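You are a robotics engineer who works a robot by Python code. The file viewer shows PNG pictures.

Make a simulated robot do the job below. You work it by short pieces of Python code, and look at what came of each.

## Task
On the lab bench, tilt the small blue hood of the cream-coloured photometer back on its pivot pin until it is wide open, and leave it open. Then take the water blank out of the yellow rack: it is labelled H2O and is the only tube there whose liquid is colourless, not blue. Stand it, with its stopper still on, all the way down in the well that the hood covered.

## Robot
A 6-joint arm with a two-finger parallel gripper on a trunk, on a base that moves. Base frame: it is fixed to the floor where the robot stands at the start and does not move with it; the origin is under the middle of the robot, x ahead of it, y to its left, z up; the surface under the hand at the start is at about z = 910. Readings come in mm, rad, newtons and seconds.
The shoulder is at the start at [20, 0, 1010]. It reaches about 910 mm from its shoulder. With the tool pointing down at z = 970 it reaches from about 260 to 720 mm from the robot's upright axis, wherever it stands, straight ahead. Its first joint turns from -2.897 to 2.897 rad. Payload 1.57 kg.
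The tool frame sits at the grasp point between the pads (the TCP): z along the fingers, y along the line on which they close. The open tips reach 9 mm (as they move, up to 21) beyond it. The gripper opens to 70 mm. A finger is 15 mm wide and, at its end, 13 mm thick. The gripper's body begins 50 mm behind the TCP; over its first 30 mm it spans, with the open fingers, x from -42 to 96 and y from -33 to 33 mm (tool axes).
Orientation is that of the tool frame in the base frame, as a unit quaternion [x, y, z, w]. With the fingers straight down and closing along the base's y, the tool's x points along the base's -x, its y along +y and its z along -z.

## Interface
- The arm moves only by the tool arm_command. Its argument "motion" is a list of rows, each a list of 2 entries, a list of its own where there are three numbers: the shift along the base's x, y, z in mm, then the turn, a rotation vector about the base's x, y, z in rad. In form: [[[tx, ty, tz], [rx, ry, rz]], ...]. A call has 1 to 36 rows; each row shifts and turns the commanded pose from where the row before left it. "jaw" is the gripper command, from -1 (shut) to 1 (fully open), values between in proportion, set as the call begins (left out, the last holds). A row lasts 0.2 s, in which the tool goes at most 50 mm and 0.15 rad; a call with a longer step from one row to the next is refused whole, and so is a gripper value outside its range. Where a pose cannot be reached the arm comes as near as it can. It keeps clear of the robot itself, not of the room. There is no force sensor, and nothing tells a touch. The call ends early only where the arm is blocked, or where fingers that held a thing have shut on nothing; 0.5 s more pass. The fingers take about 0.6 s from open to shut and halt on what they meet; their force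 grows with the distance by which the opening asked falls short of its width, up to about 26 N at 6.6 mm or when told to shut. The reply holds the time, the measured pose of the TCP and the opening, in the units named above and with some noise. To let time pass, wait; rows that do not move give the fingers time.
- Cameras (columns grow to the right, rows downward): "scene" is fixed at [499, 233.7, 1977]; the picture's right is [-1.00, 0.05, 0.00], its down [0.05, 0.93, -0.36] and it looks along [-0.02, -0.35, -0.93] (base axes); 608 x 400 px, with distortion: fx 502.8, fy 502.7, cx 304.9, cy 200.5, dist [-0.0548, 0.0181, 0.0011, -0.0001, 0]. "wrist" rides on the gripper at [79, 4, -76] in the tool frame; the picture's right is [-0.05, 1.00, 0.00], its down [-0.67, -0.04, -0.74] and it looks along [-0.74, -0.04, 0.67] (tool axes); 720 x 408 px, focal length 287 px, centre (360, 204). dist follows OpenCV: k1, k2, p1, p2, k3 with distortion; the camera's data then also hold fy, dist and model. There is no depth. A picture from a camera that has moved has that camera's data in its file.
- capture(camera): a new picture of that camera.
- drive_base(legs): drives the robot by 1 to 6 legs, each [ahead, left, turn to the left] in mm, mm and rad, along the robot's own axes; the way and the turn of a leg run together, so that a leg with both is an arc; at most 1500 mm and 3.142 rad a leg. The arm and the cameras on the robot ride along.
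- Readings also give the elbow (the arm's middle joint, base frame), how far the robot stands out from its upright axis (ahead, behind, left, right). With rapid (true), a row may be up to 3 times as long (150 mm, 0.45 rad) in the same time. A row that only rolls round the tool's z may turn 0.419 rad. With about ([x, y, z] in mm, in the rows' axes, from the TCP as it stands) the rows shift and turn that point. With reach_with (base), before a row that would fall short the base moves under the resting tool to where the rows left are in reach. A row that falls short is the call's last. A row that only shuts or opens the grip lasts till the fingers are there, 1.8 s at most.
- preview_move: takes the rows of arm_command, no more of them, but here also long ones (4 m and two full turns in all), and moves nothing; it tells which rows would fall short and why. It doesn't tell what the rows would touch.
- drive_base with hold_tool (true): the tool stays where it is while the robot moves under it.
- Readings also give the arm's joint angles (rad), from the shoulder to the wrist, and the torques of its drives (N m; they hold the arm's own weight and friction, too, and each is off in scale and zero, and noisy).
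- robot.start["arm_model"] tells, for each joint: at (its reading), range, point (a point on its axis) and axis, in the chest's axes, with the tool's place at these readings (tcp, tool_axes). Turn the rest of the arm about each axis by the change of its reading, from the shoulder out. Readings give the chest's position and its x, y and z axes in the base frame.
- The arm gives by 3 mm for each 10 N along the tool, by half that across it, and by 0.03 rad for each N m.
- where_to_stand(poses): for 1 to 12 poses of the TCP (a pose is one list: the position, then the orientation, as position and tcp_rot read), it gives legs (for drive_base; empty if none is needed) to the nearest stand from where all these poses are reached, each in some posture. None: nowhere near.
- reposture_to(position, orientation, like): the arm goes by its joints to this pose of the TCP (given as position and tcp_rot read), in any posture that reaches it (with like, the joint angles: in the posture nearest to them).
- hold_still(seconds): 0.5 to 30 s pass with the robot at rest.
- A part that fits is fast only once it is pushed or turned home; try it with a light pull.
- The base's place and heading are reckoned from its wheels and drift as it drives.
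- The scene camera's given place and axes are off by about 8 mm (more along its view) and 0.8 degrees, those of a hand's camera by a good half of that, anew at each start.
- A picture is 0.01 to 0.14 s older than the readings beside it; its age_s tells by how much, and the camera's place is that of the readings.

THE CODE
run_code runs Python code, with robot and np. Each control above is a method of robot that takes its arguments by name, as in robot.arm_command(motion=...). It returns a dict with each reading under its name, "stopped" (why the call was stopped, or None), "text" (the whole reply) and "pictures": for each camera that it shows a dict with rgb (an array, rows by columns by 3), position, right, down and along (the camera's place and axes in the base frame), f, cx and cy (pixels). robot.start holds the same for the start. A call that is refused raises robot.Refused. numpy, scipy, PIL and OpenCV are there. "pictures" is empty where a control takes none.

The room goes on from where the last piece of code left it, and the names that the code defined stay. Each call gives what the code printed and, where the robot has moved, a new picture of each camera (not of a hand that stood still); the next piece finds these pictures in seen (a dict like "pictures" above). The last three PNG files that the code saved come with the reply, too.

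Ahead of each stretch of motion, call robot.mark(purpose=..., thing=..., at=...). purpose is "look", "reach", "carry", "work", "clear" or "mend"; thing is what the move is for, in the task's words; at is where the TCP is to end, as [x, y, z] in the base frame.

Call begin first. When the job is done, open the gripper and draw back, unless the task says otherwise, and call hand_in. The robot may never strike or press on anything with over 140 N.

Request:
begin()

```text
The code runs in /workdir/runs/start0.
t: 0.0
position: [309.9, -255.3, 1257.7]
tcp_rot: [0.0, 1.0, 0.0, -0.001]
grip_width: 69.4
joint angles: [0.724, -0.01, 0.0, 1.47, 0.0, 1.681, -0.723]
joint torques: [0.54, -9.2, 0.28, -9.19, -0.09, 0.08, 0.02]
elbow: [43.4, -25.3, 1371.8]
robot x, y, heading: [1.0, 4.5, 0.002]
stands out: [365.0, 325.0, 285.0, 310.0]
chest position: [1.5, 0.5, 1008.6]
chest axes: [[1.0, 0.0, -0.0006], [0.0, 1.0, 0.0], [0.0006, 0.0, 1.0]]
at 0 s; pictures: scene, wrist
```

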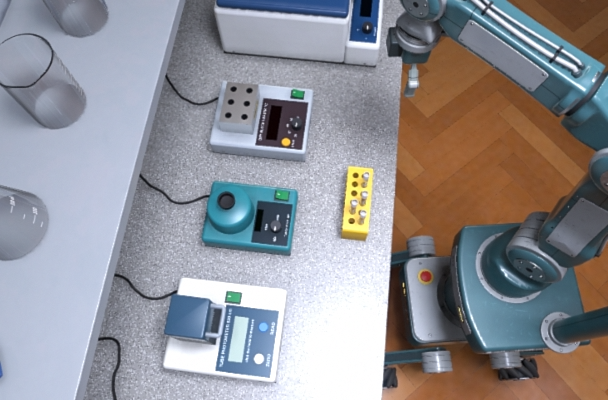

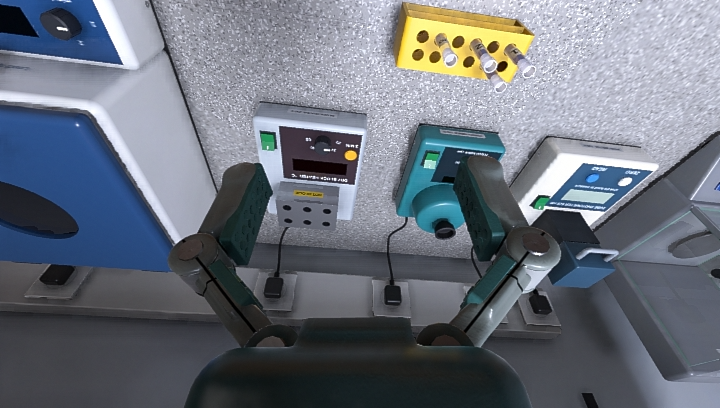

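```python
from PIL import Image
import cv2, json
s=robot.start
for k,v in s.items():
    if k!='pictures': print(k, v)
for c,p in s['pictures'].items():
    print(c,{k:v for k,v in p.items() if k!='rgb'})
def crop(p,box,sc,name):
    im=Image.fromarray(p['rgb']).crop(box)
    im=im.resize((int(im.width*sc),int(im.height*sc)),Image.BICUBIC); im.save(name)
P0=s['pictures']
crop(P0['scene'],(150,260,310,400),6,'a.png')
crop(P0['scene'],(320,150,400,250),9,'b.png')
crop(P0['wrist'],(380,0,680,300),3.5,'c.png')
```

```text
stopped None
text t: 0.0
position: [309.9, -255.3, 1257.7]
tcp_rot: [0.0, 1.0, 0.0, -0.001]
grip_width: 69.4
joint angles: [0.724, -0.01, 0.0, 1.47, 0.0, 1.681, -0.723]
joint torques: [0.54, -9.2, 0.28, -9.19, -0.09, 0.08, 0.02]
elbow: [43.4, -25.3, 1371.8]
robot x, y, heading: [1.0, 4.5, 0.002]
stands out: [365.0, 325.0, 285.0, 310.0]
chest position: [1.5, 0.5, 1008.6]
chest axes: [[1.0, 0.0, -0.0006], [0.0, 1.0, 0.0], [0.0006, 0.0, 1.0]]
t 0.0
position [309.9, -255.3, 1257.7]
tcp_rot [0.0, 1.0, 0.0, -0.001]
grip_width 69.4
joint angles [0.724, -0.01, 0.0, 1.47, 0.0, 1.681, -0.723]
joint torques [0.54, -9.2, 0.28, -9.19, -0.09, 0.08, 0.02]
elbow [43.4, -25.3, 1371.8]
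robot x, y, heading [1.0, 4.5, 0.002]
stands out [365.0, 325.0, 285.0, 310.0]
chest position [1.5, 0.5, 1008.6]
chest axes [[1.0, 0.0, -0.0006], [0.0, 1.0, 0.0], [0.0006, 0.0, 1.0]]
arm_model {'at': [0.72361, -0.0096, 0.0, 1.47044, 0.0, 1.68023, -0.72326], 'range': [[-2.86234, 2.86234], [-1.46608, 2.05949], [0.0, 0.0], [0.03491, 2.56563], [-2.86234, 2.86234], [-2.00713, 2.00713], [-3.00197, 3.00197]], 'point': [[19.5, 0.0, -166.4], [19.4, 0.0, 1.1], [18.5, 0.7, 109.8], [45.0, -22.8, 363.7], [127.1, -95.4, 414.1], [308.3, -255.6, 440.9], [308.4, -255.6, 370.9]], 'axis': [[0.0006, 0.0, -1.0], [0.6621, 0.7494, 0.0004], [0.0, 0.0, 0.0], [0.6621, 0.7494, 0.0004], [0.7448, -0.6581, 0.1103], [0.6621, 0.7494, 0.0003], [0.001, -0.0004, -1.0]], 'slides': [False, False, False, False, False, False, False], 'tcp': [308.5, -255.6, 249.8], 'tool_axes': [[-1.0, 0.0004, -0.001], [0.0004, 1.0, -0.0004], [0.001, -0.0004, -1.0]]}
scene {'position': array([ 499. ,  233.7, 1977. ]), 'right': array([-0.9988,  0.0498,  0.    ]), 'down': array([ 0.0466,  0.9336, -0.3553]), 'along': array([-0.0177, -0.3548, -0.9348]), 'f': 502.8, 'cx': 304.9, 'cy': 200.5, 'fy': 502.7, 'dist': array([-0.0548,  0.0181,  0.0011, -0.0001,  0.    ]), 'model': 'radial', 'age_s': 0.124}
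wrist {'position': array([ 232.3, -251.3, 1333.7]), 'right': array([ 5.360e-02,  9.986e-01, -7.000e-04]), 'down': array([ 0.6657, -0.0352,  0.7453]), 'along': array([ 0.7443, -0.0404, -0.6666]), 'f': 286.6, 'cx': 360.0, 'cy': 204.0, 'age_s': 0.113}
at 0 s; pictures: a.png, b.png, c.png
```

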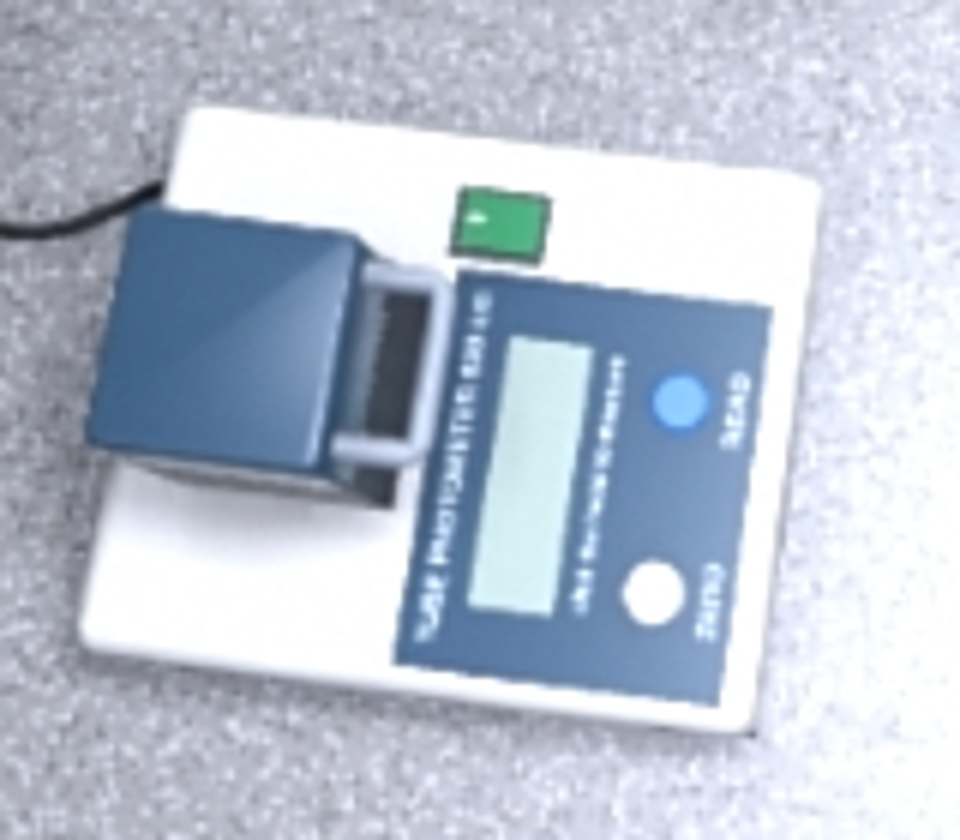

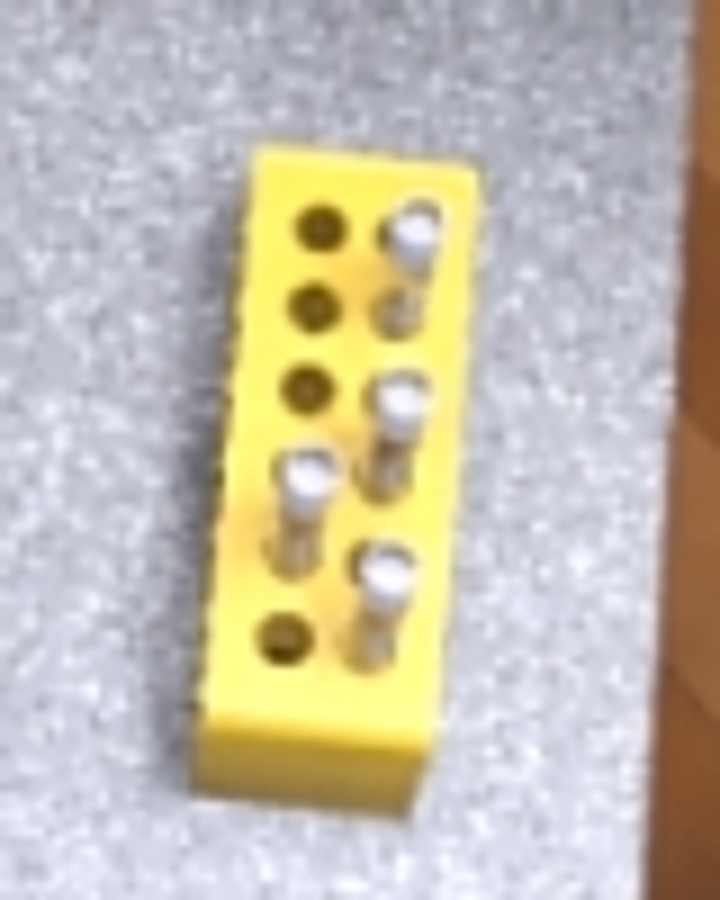

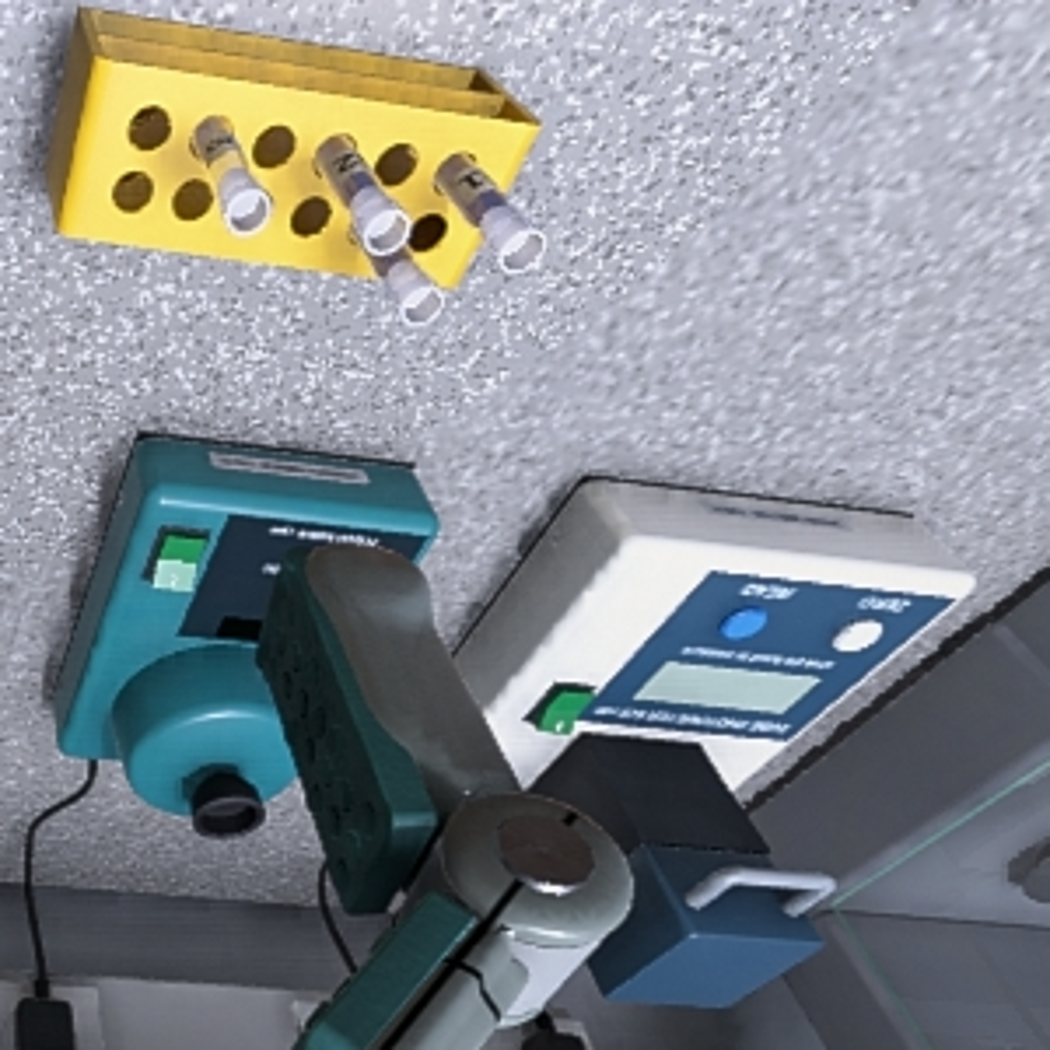

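```python
from scipy.spatial.transform import Rotation as R
from scipy.optimize import least_squares
np.set_printoptions(precision=2,suppress=True,linewidth=150)
def K(p): return np.array([[p['f'],0,p['cx']],[0,p.get('fy',p['f']),p['cy']],[0,0,1.]])
def ray(p,uv):
    d=np.array(p.get('dist',np.zeros(5)),float)
    n=cv2.undistortPoints(np.array([[uv]],float),K(p),d)[0,0]
    v=n[0]*np.array(p['right'])+n[1]*np.array(p['down'])+np.array(p['along'])
    return np.array(p['position'],float),v/np.linalg.norm(v)
def proj(p,X):
    X=np.atleast_2d(np.array(X,float))-np.array(p['position'])
    C=np.stack([X@p['right'],X@p['down'],X@p['along']],1)
    uv,_=cv2.projectPoints(C,np.zeros(3),np.zeros(3),K(p),np.array(p.get('dist',np.zeros(5)),float))
    return uv[:,0]
def onz(p,uv,z):
    o,v=ray(p,uv); return o+v*(z-o[2])/v[2]
def tri(*obs):
    A=np.zeros((3,3));b=np.zeros(3);rs=[ray(p,uv) for p,uv in obs]
    for o,v in rs:
        M=np.eye(3)-np.outer(v,v);A+=M;b+=M@o
    X=np.linalg.solve(A,b)
    return X,[round(float(np.linalg.norm(np.cross(X-o,v))),1) for o,v in rs]
def un(box,sc,u,v): return (box[0]+(u+.5)/sc-.5, box[1]+(v+.5)/sc-.5)
S,W=P0['scene'],P0['wrist']
a=lambda u,v:(S,un((150,260),6,u,v)); b=lambda u,v:(S,un((320,150),9,u,v)); c=lambda u,v:(W,un((380,0),3.5,u,v))
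for n,o in dict(h2o=(b(415,228),c(248,210)),t2=(b(400,397),c(385,232)),t1=(b(386,570),c(522,250)),t3=(b(309,475),c(423,305)),
  hole0=(b(321,229),c(133,191)),hole1=(b(314,308),c(192,199)),hole2=(b(307,389),c(311,216)),hole5=(b(285,638),c(428,233)),
  rackc=(b(480,163),c(97,57)),rackc2=(b(255,146),c(60,233)),rackc3=(b(436,742),c(540,124)),
  read=(a(681,403),c(743,622)),zero=(a(653,593),c(861,635)),hoodFR=(a(357,235),c(692,936)),hoodFL=(a(325,470),c(823,941)),hoodBR=(a(135,208),c(607,1001)),hoodBL=(a(88,440),c(727,1007)),
  hR=(a(440,278),c(727,876)),hL=(a(415,452),c(830,884))).items():
    print(n,*tri(*o))
crop(W,(420,20,550,100),8,'a.png')
Image.open('a.png').rotate(180).save('a.png')
crop(S,(0,0,608,400),2.2,'b.png')
crop(W,(0,0,720,408),2,'c.png');Image.open('c.png').rotate(180).save('c.png')
```

```text
h2o [ 353.65 -170.03 1040.53] [1.8, 1.8]
t2 [ 361.26 -129.65 1040.69] [1.2, 1.2]
t1 [ 368.19  -89.01 1041.26] [1.2, 1.2]
t3 [ 383.31 -112.19 1040.92] [1.0, 1.0]
hole0 [ 367.74 -193.84  986.78] [2.1, 2.1]
hole1 [ 371.26 -173.92  986.39] [1.8, 1.8]
hole2 [ 373.88 -142.74 1006.91] [6.0, 6.0]
hole5 [385.62 -92.48 986.9 ] [1.0, 1.0]
rackc [ 328.34 -208.44  988.9 ] [2.0, 2.0]
rackc2 [ 381.3  -217.19  984.1 ] [2.4, 2.4]
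rackc3 [353.53 -66.72 985.28] [0.2, 0.2]
read [574.51 113.38 985.72] [0.8, 0.8]
zero [584.47 172.03 987.45] [0.7, 0.7]
hoodFR [ 658.73   74.93 1102.59] [1.3, 1.3]
hoodFL [ 667.99  140.13 1101.25] [2.4, 2.4]
hoodBR [ 723.16   64.51 1103.11] [0.8, 0.8]
hoodBL [ 734.42  129.8  1102.42] [1.1, 1.1]
hR [ 636.43   86.47 1085.82] [0.2, 0.2]
hL [ 643.74  135.79 1086.66] [0.8, 0.8]
at 0 s; pictures: a.png, b.png, c.png
```

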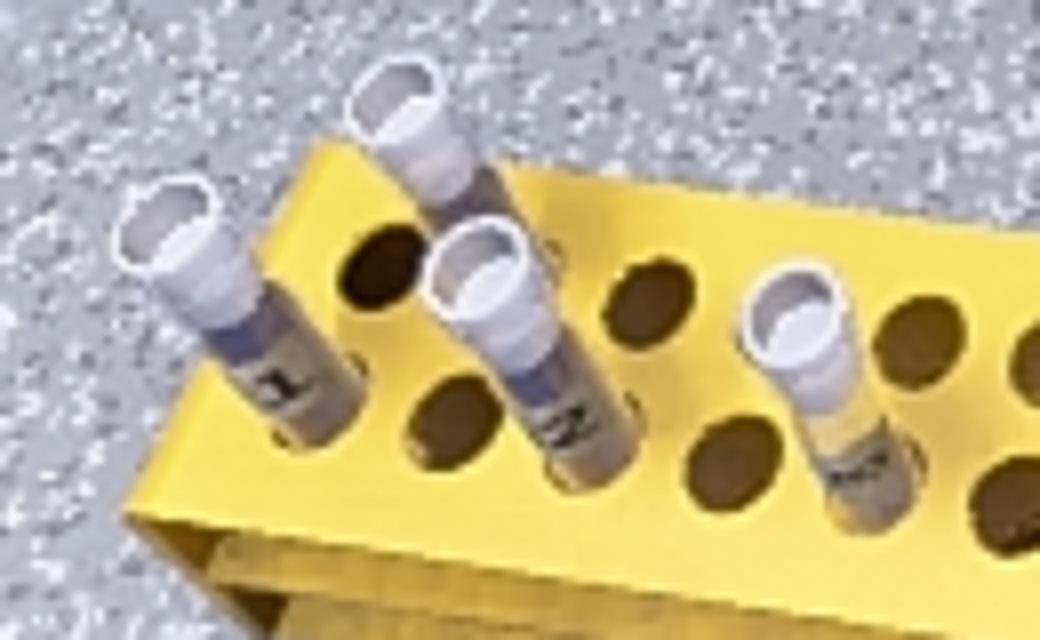

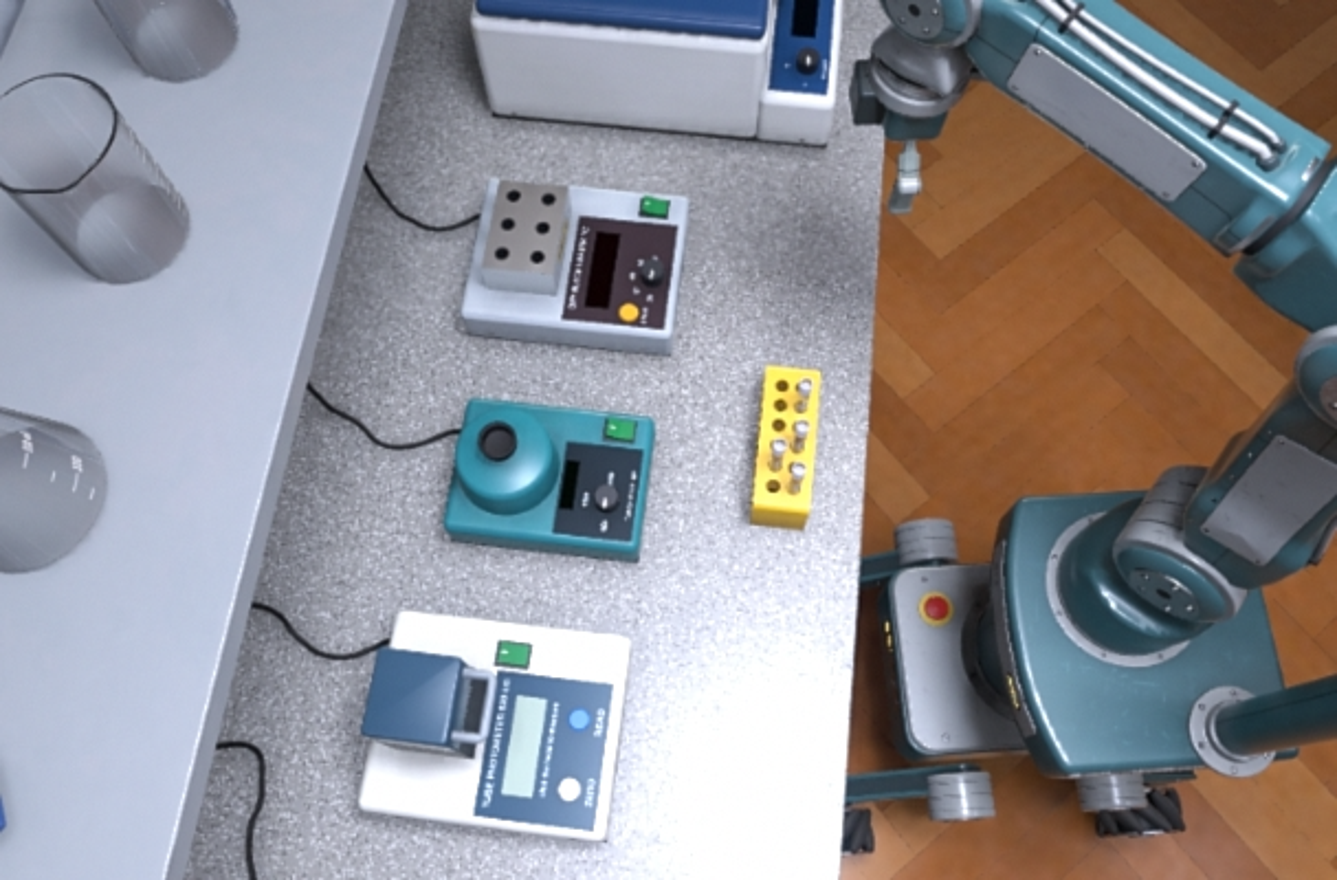

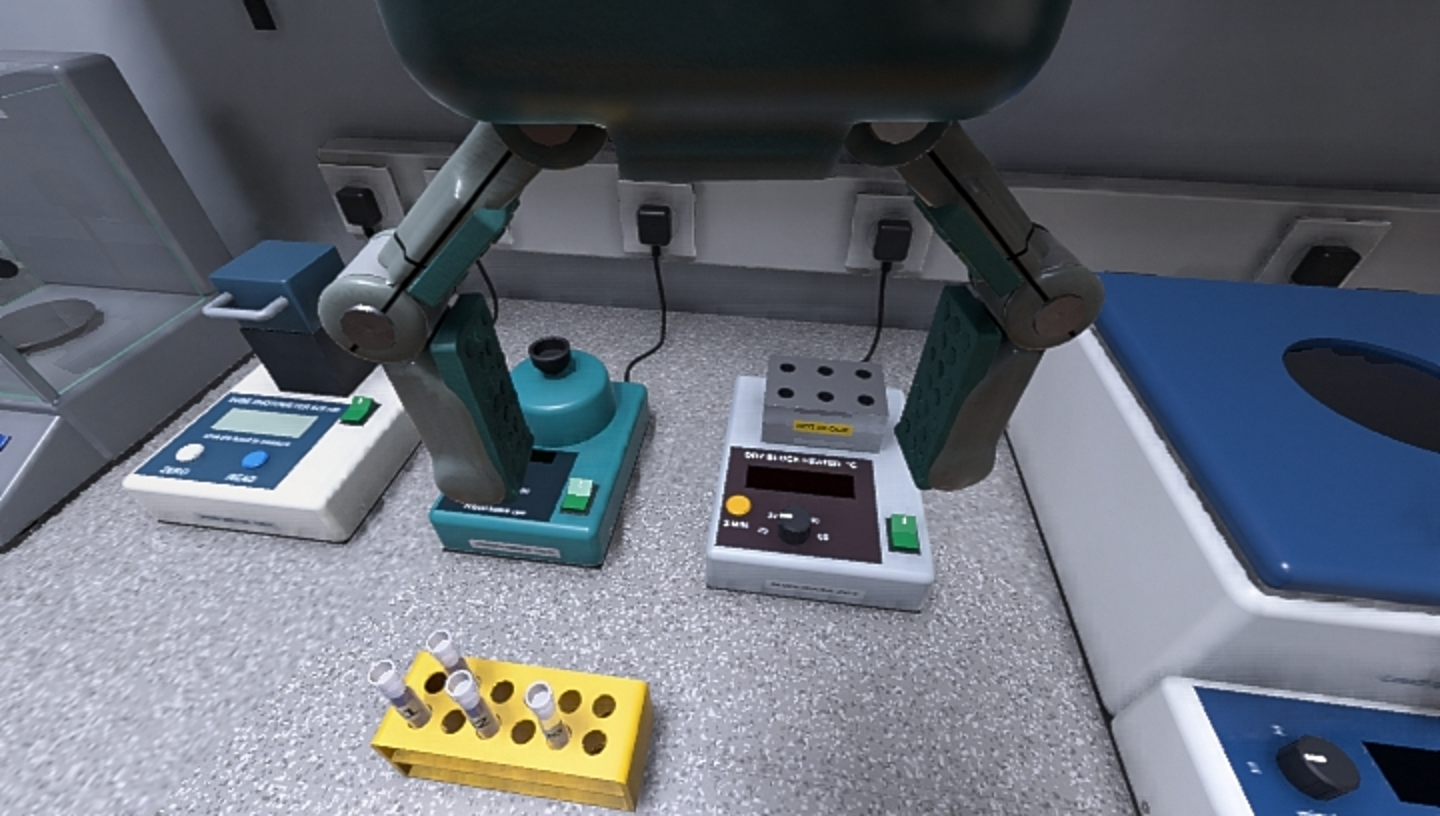

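```python
cr=lambda u,v:(W,un((0,0),2,1439-u,815-v)); sb=lambda u,v:(S,un((0,0),2.2,u,v))
print('dry FL bottom',tri(cr(708,588),sb(671,353)))
print('vortex FL bottom',tri(cr(441,549),sb(637,561)))
print('centrifuge',tri(cr(1112,716),sb(757,137)))
for uv in [(500,299),(700,312),(920,329)]: print('back',onz(*cr(*uv),910))
for uv in [(708,588),(441,549),(1112,716),(345,541),(160,520),(633,810),(405,776)]: print('W',onz(*cr(*uv),910))
for uv in [(671,353),(637,561),(757,137),(605,838),(806,529),(752,525)]: print('S',onz(*sb(*uv),910))
o,v=ray(*cr(265,30)); 
for x in (900,950,1000): print('bracket',o+v*(x-o[0])/v[0])
for z in (1300,1400,1500,1600): print('shelf',z,onz(*sb(397,0),z),onz(*sb(165,878),z), onz(*sb(408,0),z-25),onz(*sb(187,878),z-25))
print('edge',onz(*sb(883,150),910),onz(*sb(840,870),910))
print(proj(S,s['position']), proj(S,[309.9,-255.3+35,1249]),proj(S,[309.9,-255.3-35,1249]))
crop(S,(370,0,470,110),8,'a.png')
crop(W,(510,190,630,300),8,'c.png');Image.open('c.png').rotate(180).save('c.png')
```

```text
dry FL bottom (array([ 472.79, -258.74,  931.97]), [3.4, 3.4])
vortex FL bottom (array([517.75, -39.61, 933.04]), [1.3, 1.3])
centrifuge (array([ 363.76, -520.8 ,  934.27]), [4.4, 4.4])
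back [947.39  16.91 910.  ]
back [ 899.14 -262.19  910.  ]
back [ 843.19 -548.11  910.  ]
W [ 483.2  -256.45  910.  ]
W [532.97 -26.68 910.  ]
W [ 370.31 -531.61  910.  ]
W [545.83  59.98 910.  ]
W [577.93 237.24 910.  ]
W [ 333.19 -203.88  910.  ]
W [359.51 -56.16 910.  ]
S [ 474.16 -272.25  910.  ]
S [519.16 -46.56 910.  ]
S [ 360.82 -543.9   910.  ]
S [558.62 212.3  910.  ]
S [348.63 -71.02 910.  ]
S [402.44 -77.92 910.  ]
bracket [ 900.    145.05 1236.81]
bracket [ 950.    174.73 1229.55]
bracket [1000.    204.41 1222.3 ]
shelf 1300 [ 682.38 -403.96 1300.  ] [ 791.95  231.4  1300.  ] [ 680.17 -426.95 1275.  ] [ 789.39  231.81 1275.  ]
shelf 1400 [ 655.29 -309.77 1400.  ] [ 748.68  231.74 1400.  ] [ 654.36 -332.84 1375.  ] [ 748.02  232.08 1375.  ]
shelf 1500 [ 628.2  -215.58 1500.  ] [ 705.41  232.08 1500.  ] [ 628.55 -238.73 1475.  ] [ 706.66  232.35 1475.  ]
shelf 1600 [ 601.12 -121.39 1600.  ] [ 662.14  232.42 1600.  ] [ 602.75 -144.62 1575.  ] [ 665.29  232.62 1575.  ]
edge [ 216.68 -519.31  910.  ] [346.87 250.84 910.  ]
[[401.73  77.1 ]] [[403.36  97.52]] [[398.38  63.12]]
at 0 s; pictures: a.png, c.png
```

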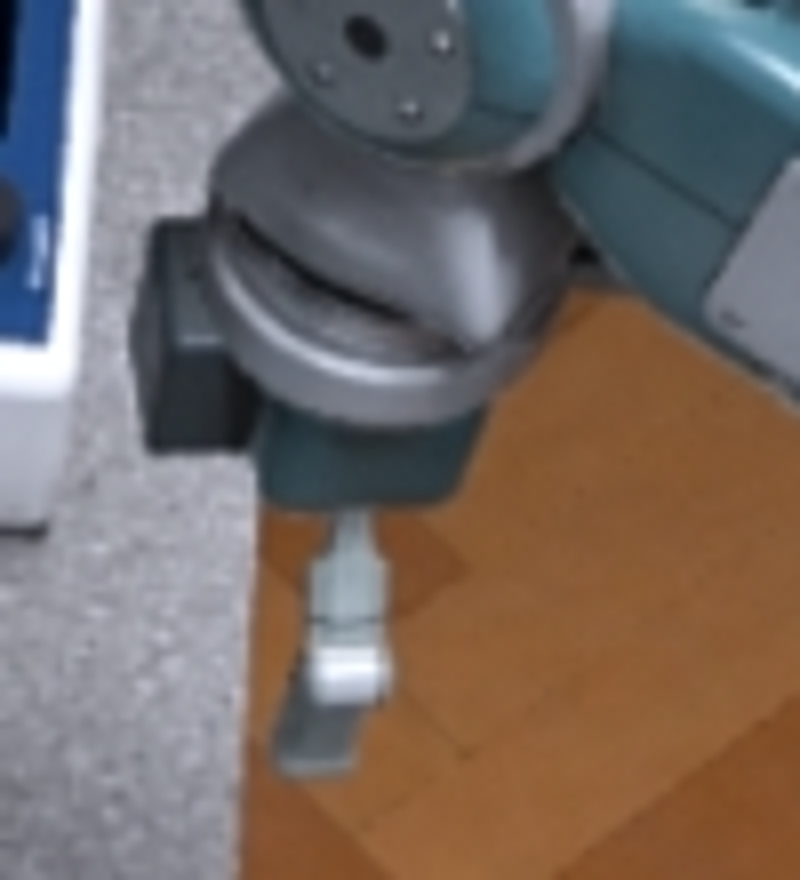

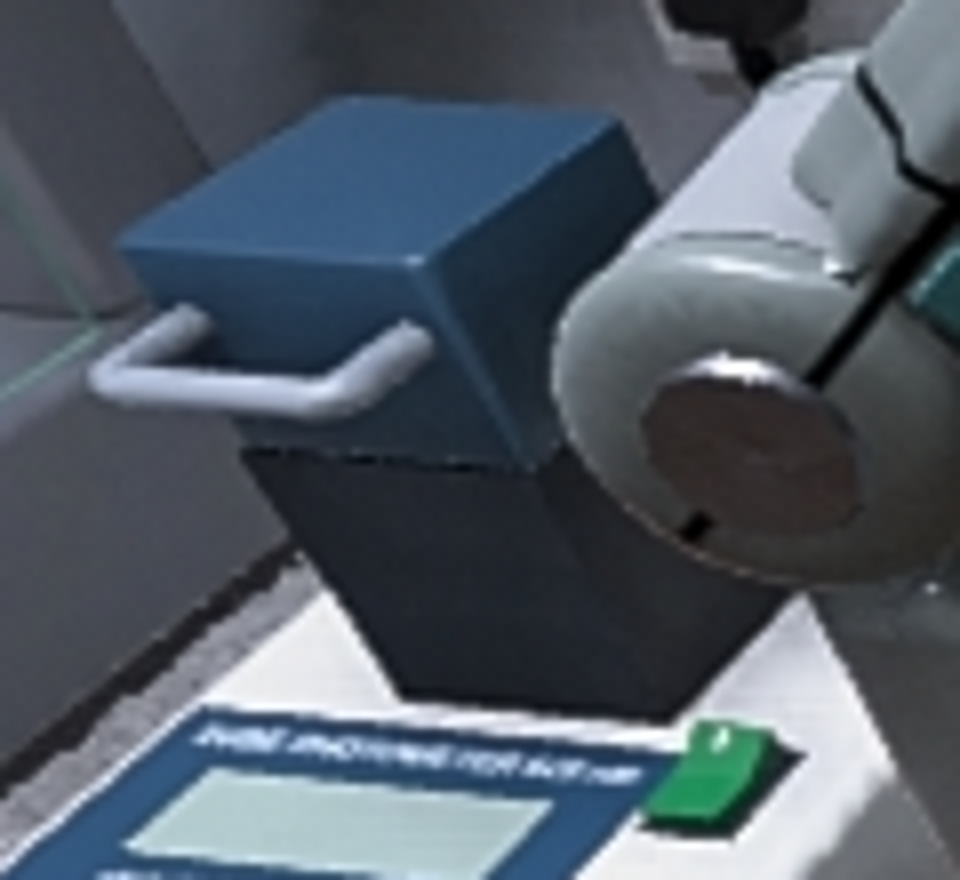

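```python
from scipy.spatial.transform import Slerp
UP=np.array([0,0,1.])
def fwd(az): return np.array([np.cos(np.radians(az)),np.sin(np.radians(az)),0])
def Rhood(e,az=-9):
    f=fwd(az);e=np.radians(e);z=np.cos(e)*f-np.sin(e)*UP;x=np.cross(f,UP);return R.from_matrix(np.stack([x,np.cross(z,x),z],1))
def Rtube(e,az=-9):
    f=fwd(az);e=np.radians(e);z=np.cos(e)*f-np.sin(e)*UP;y=np.cross(UP,f);return R.from_matrix(np.stack([np.cross(y,z),y,z],1))
cur=[np.array(s['position'],float),R.from_quat(s['tcp_rot'])]
def rows_of(poses,start=None):
    p,r=start or cur;out=[]
    for q,t in poses:
        out.append([list(map(float,np.array(q)-p)),list(map(float,(t*r.inv()).as_rotvec()))]);p,r=np.array(q,float),t
    return out
def jaw(w): return float(np.clip(-1+2*w/70,-1,1))
pv=robot.preview_move(motion=rows_of([([570,121,1135],Rhood(40)),([632,112,1080],Rhood(40)),([720,98,1145],Rhood(50)),([790,87,1110],Rhood(58)),([720,98,1200],Rhood(58)),([330,-165,1090],Rtube(45,-15)),([345,-170,1010],Rtube(45,-15)),([345,-170,1130],Rtube(45,-15)),([690,100,1160],Rtube(45,0)),([690,100,1060],Rtube(45,0))]))
print(pv['text'])
for e in (30,35,40):
    print(e,robot.preview_move(motion=rows_of([([330,-165,1090],Rtube(e,-15)),([345,-170,1010],Rtube(e,-15))]))['text'])
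```

```text
would fall short: row 7 (row 7: joint 3 at its end (1 is at the shoulder); short by 11.0 mm and 0.0 rad; another posture of the arm reaches the last pose; with reach_with the robot looks for a place from which the rows are in reach)
30 would fall short: row 1, 2 (row 1: the arm would meet the robot's body; short by 90.0 mm and 0.506 rad; no clear posture reaches the last pose from here; it does with the base 0.0 mm ahead and 100.0 to the left; it does with the tool turned by [-0.087, 0.401, -0.314] rad about the base axes; with reach_with the robot looks for a place from which the rows are in reach)
35 would fall short: row 1, 2 (row 1: the arm would meet the robot's body; short by 83.0 mm and 0.419 rad; no clear posture reaches the last pose from here; it does with the base 0.0 mm ahead and 100.0 to the left; it does with the tool turned by [0.07, 0.244, 0.0] rad about the base axes; with reach_with the robot looks for a place from which the rows are in reach)
40 would fall short: row 1, 2 (row 1: the arm would meet the robot's body; short by 72.0 mm and 0.349 rad; no clear posture reaches the last pose from here; it does with the base 0.0 mm ahead and 100.0 to the left; it does with the tool turned by [-0.07, 0.209, -0.14] rad about the base axes; with reach_with the robot looks for a place from which the rows are in reach)
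at 0 s; pictures: scene, wrist
```

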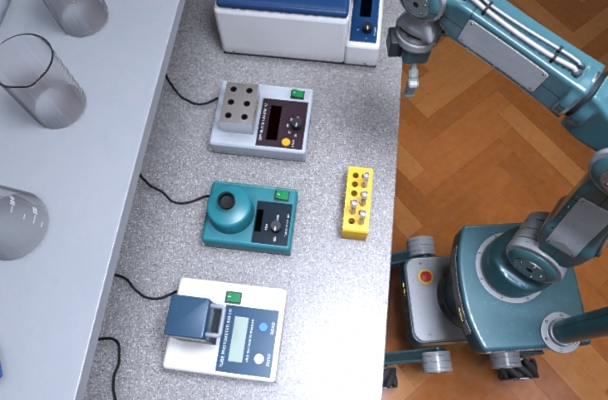

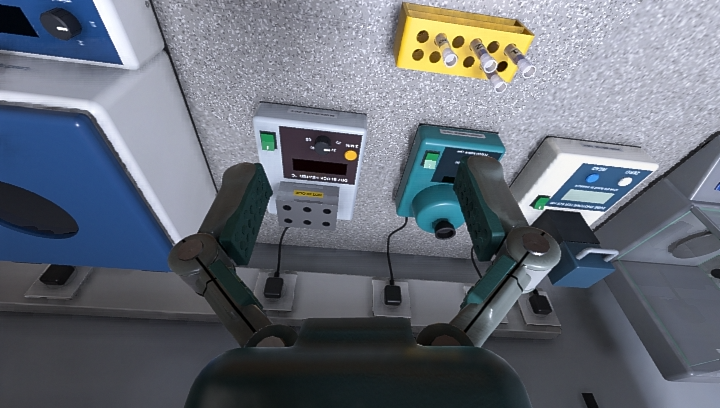

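```python
from scipy.interpolate import CubicSpline
def path(way,v=38,w=0.12,nmin=3,start=None):
    st=start or cur
    ps=np.array([st[0]]+[np.array(q,float) for q,_ in way]); rs=R.concatenate([st[1]]+[t for _,t in way])
    d=np.maximum(np.linalg.norm(np.diff(ps,axis=0),axis=1)/v,(rs[1:]*rs[:-1].inv()).magnitude()/w)+1e-6
    T=np.r_[0,np.cumsum(d)]; cs=CubicSpline(T,ps,bc_type='natural'); sl=Slerp(T,rs)
    n=max(nmin,int(np.ceil(T[-1]+2)))
    sp=np.minimum(1,np.minimum(np.arange(1,n+1),np.arange(n,0,-1))/3); u=np.minimum(np.cumsum(sp)/sp.sum()*T[-1],T[-1])
    return [(cs(t),sl(t)) for t in u]
LOG=[]
def snap(r,n=4):
    e={'pos':np.array(r['position'],float),'rot':R.from_quat(r['tcp_rot']),'w':r['grip_width'],'q':r['joint angles'],'tau':r['joint torques']}
    poss=[];
    for cam in ('wrist','scene'):
        rr=[robot.capture(camera=cam) for _ in range(n)]
        ps=[x['pictures'][cam] for x in rr]
        p=dict(ps[-1]); p['rgb']=np.mean([x['rgb'] for x in ps],0).round().astype(np.uint8)
        for k in ('position','right','down','along'): p[k]=np.mean([x[k] for x in ps],0)
        e[cam]=p; poss+=[x['position'] for x in rr if 'position' in x]
    if poss: e['pos']=np.mean(poss,0)
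    LOG.append(e); return e
def go(poses,w=None,**kw):
    if w is not None: kw['jaw']=jaw(w)
    r=robot.arm_command(motion=rows_of(poses),**kw)
    cur[0],cur[1]=np.array(poses[-1][0],float),poses[-1][1]
    print('stopped',r['stopped'],'pos',r['position'],'cmd',cur[0],'roterr',np.round((R.from_quat(r['tcp_rot'])*cur[1].inv()).as_rotvec(),4).tolist(),'w',r['grip_width'],'\nq',r['joint angles'],'tau',r['joint torques'])
    if r['stopped']: print(r['text']); cur[0],cur[1]=np.array(r['position'],float),R.from_quat(r['tcp_rot'])
    snap(r); return r
snap(s)
pre=np.array([560,122,1150.]);
mid=np.array([455,-35,1205.]); Rm=Slerp([0,1],R.concatenate([cur[1],Rhood(40)]))(0.6)
robot.mark(purpose='reach',thing='blue hood of the photometer',at=pre.tolist())
r=go(path([(mid,Rm)]),w=30)
```

```text
stopped None pos [457.0, -35.4, 1204.3] cmd [ 455.  -35. 1205.] roterr [-0.0016, 0.0002, -0.0015] w 29.5 
q [-0.026, -0.143, 0.0, 1.836, -0.304, 0.97, -0.674] tau [1.16, -7.33, 0.48, -9.81, -0.42, -0.58, 0.06]
at 3 s; pictures: scene, wrist
```

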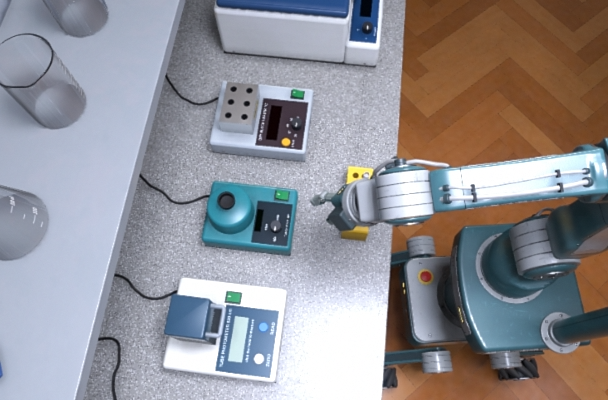

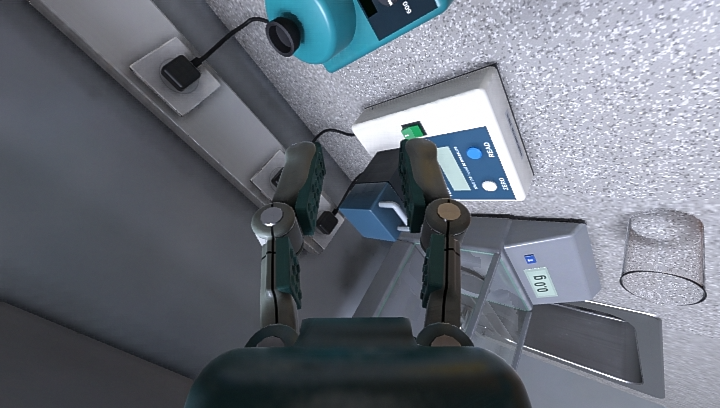

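```python
W0,S0=LOG[0]['wrist'],LOG[0]['scene'];W1=LOG[1]['wrist']
print({k:v for k,v in W1.items() if k!='rgb'},LOG[0]['pos'],LOG[1]['pos'])
crop(W1,(320,140,440,260),8,'a.png')
crop(W1,(340,50,550,220),5,'b.png')
crop(W0,(490,120,680,300),5,'c.png')
print('read',tri((W0,c(743,622)[1]),(W1,(474,153))))
print('zero',tri((W0,c(861,635)[1]),(W1,(489,186))))
f=fwd(-9.6)
for uv in [(0,300),(190,378)]:
    o,v=ray(W1,uv); 
    for D in (900,930): print(D,o+v*(D-o@f)/(v@f))
```

```text
{'position': array([ 365.7,  -72.7, 1255.2]), 'right': array([-0.56,  0.66, -0.49]), 'down': array([0.1 , 0.65, 0.75]), 'along': array([ 0.82,  0.37, -0.43]), 'f': 286.6, 'cx': 360.0, 'cy': 204.0, 'age_s': 0.111} [ 309.9 -255.3 1257.7] [ 457.   -35.4 1204.3]
read (array([564.97, 104.56, 994.17]), [1.8, 1.8])
zero (array([ 566.81,  151.59, 1004.28]), [1.2, 1.2])
900 [ 886.8  -153.64 1401.81]
930 [ 916.44 -158.25 1410.15]
900 [ 929.79  100.53 1402.05]
930 [ 961.88  110.38 1410.41]
at 3 s; pictures: a.png, b.png, c.png
```

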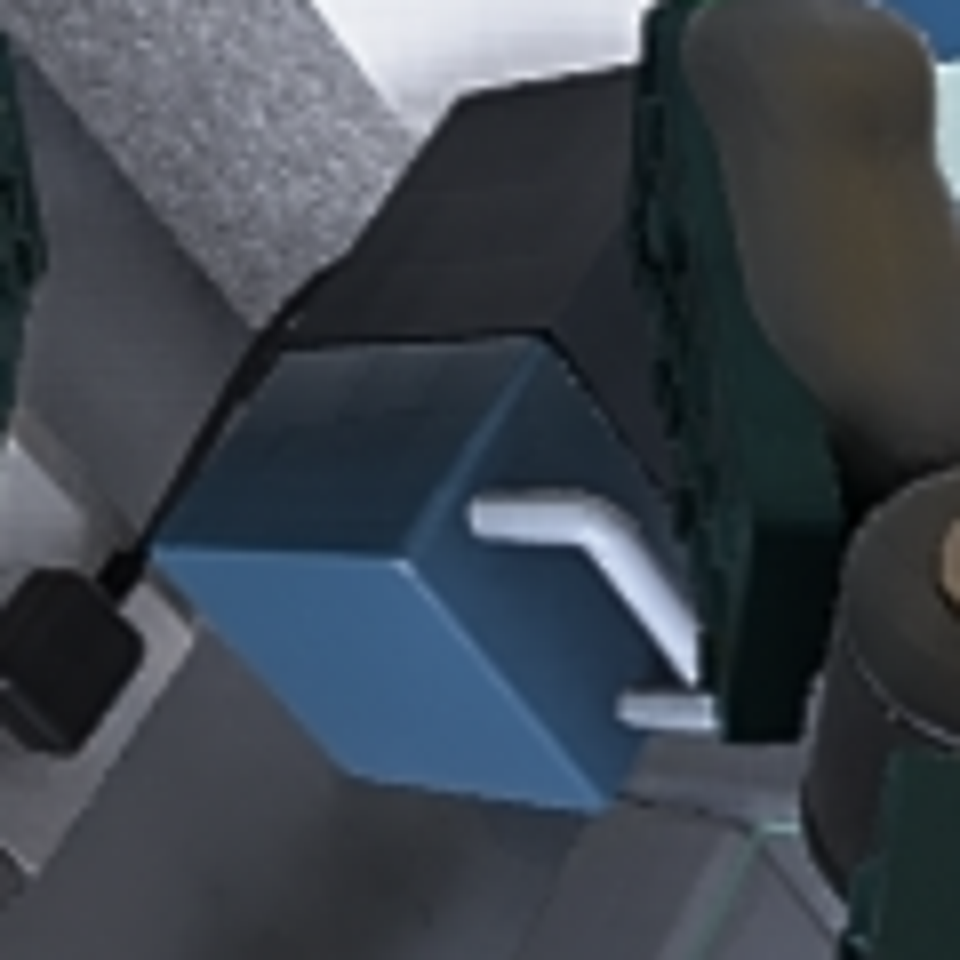

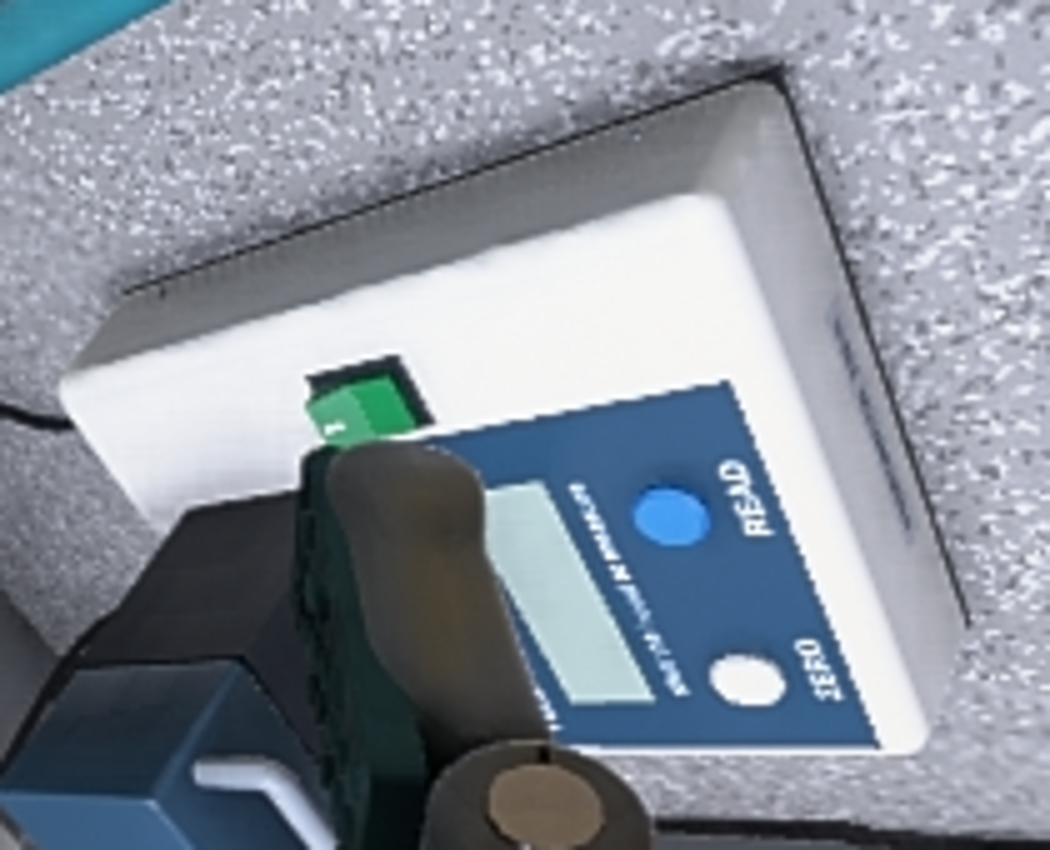

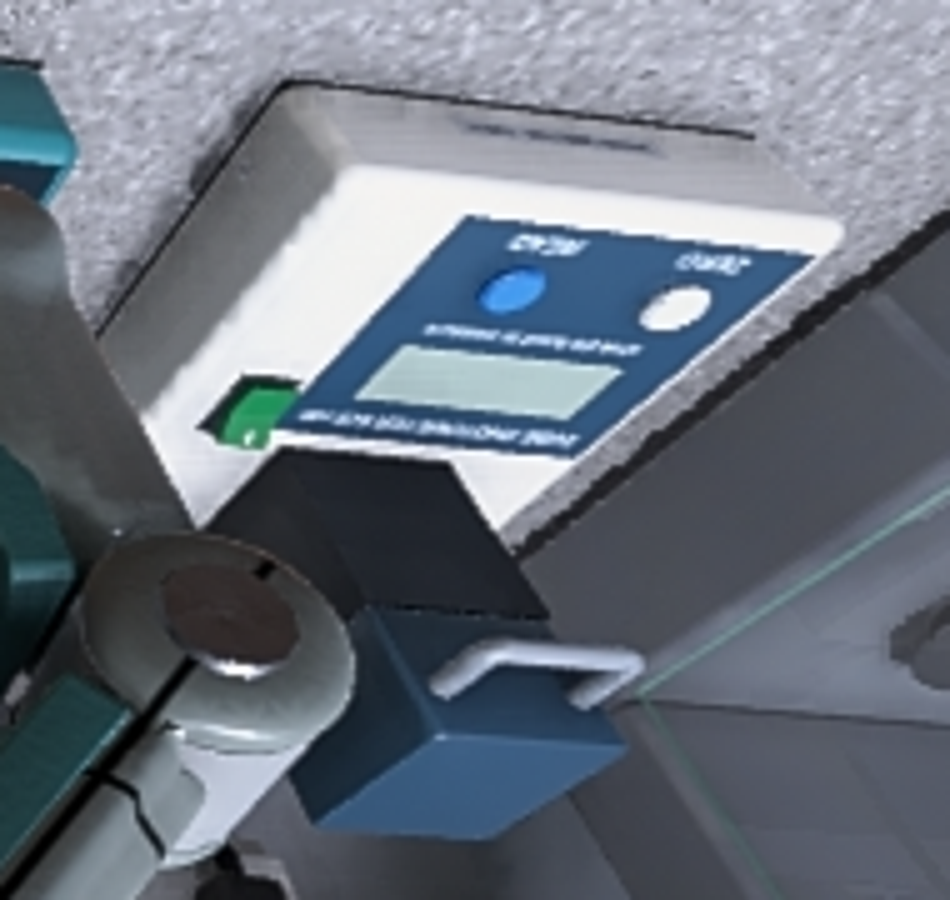

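```python
pre=np.array([582,120,1130.])
robot.mark(purpose='reach',thing='blue hood of the photometer',at=pre.tolist())
r=go(path([(pre,Rhood(40))]))
W2=LOG[2]['wrist']
crop(W2,(0,0,720,408),2,'a.png')
```

```text
stopped None pos [581.2, 121.0, 1129.8] cmd [ 582.  120. 1130.] roterr [-0.0004, 0.0025, -0.0026] w 29.5 
q [-0.328, 0.161, 0.0, 1.819, -0.836, 0.503, -0.473] tau [0.23, -13.29, 0.77, -10.08, -0.66, -0.44, 0.04]
at 5 s; pictures: scene, wrist, a.png
```

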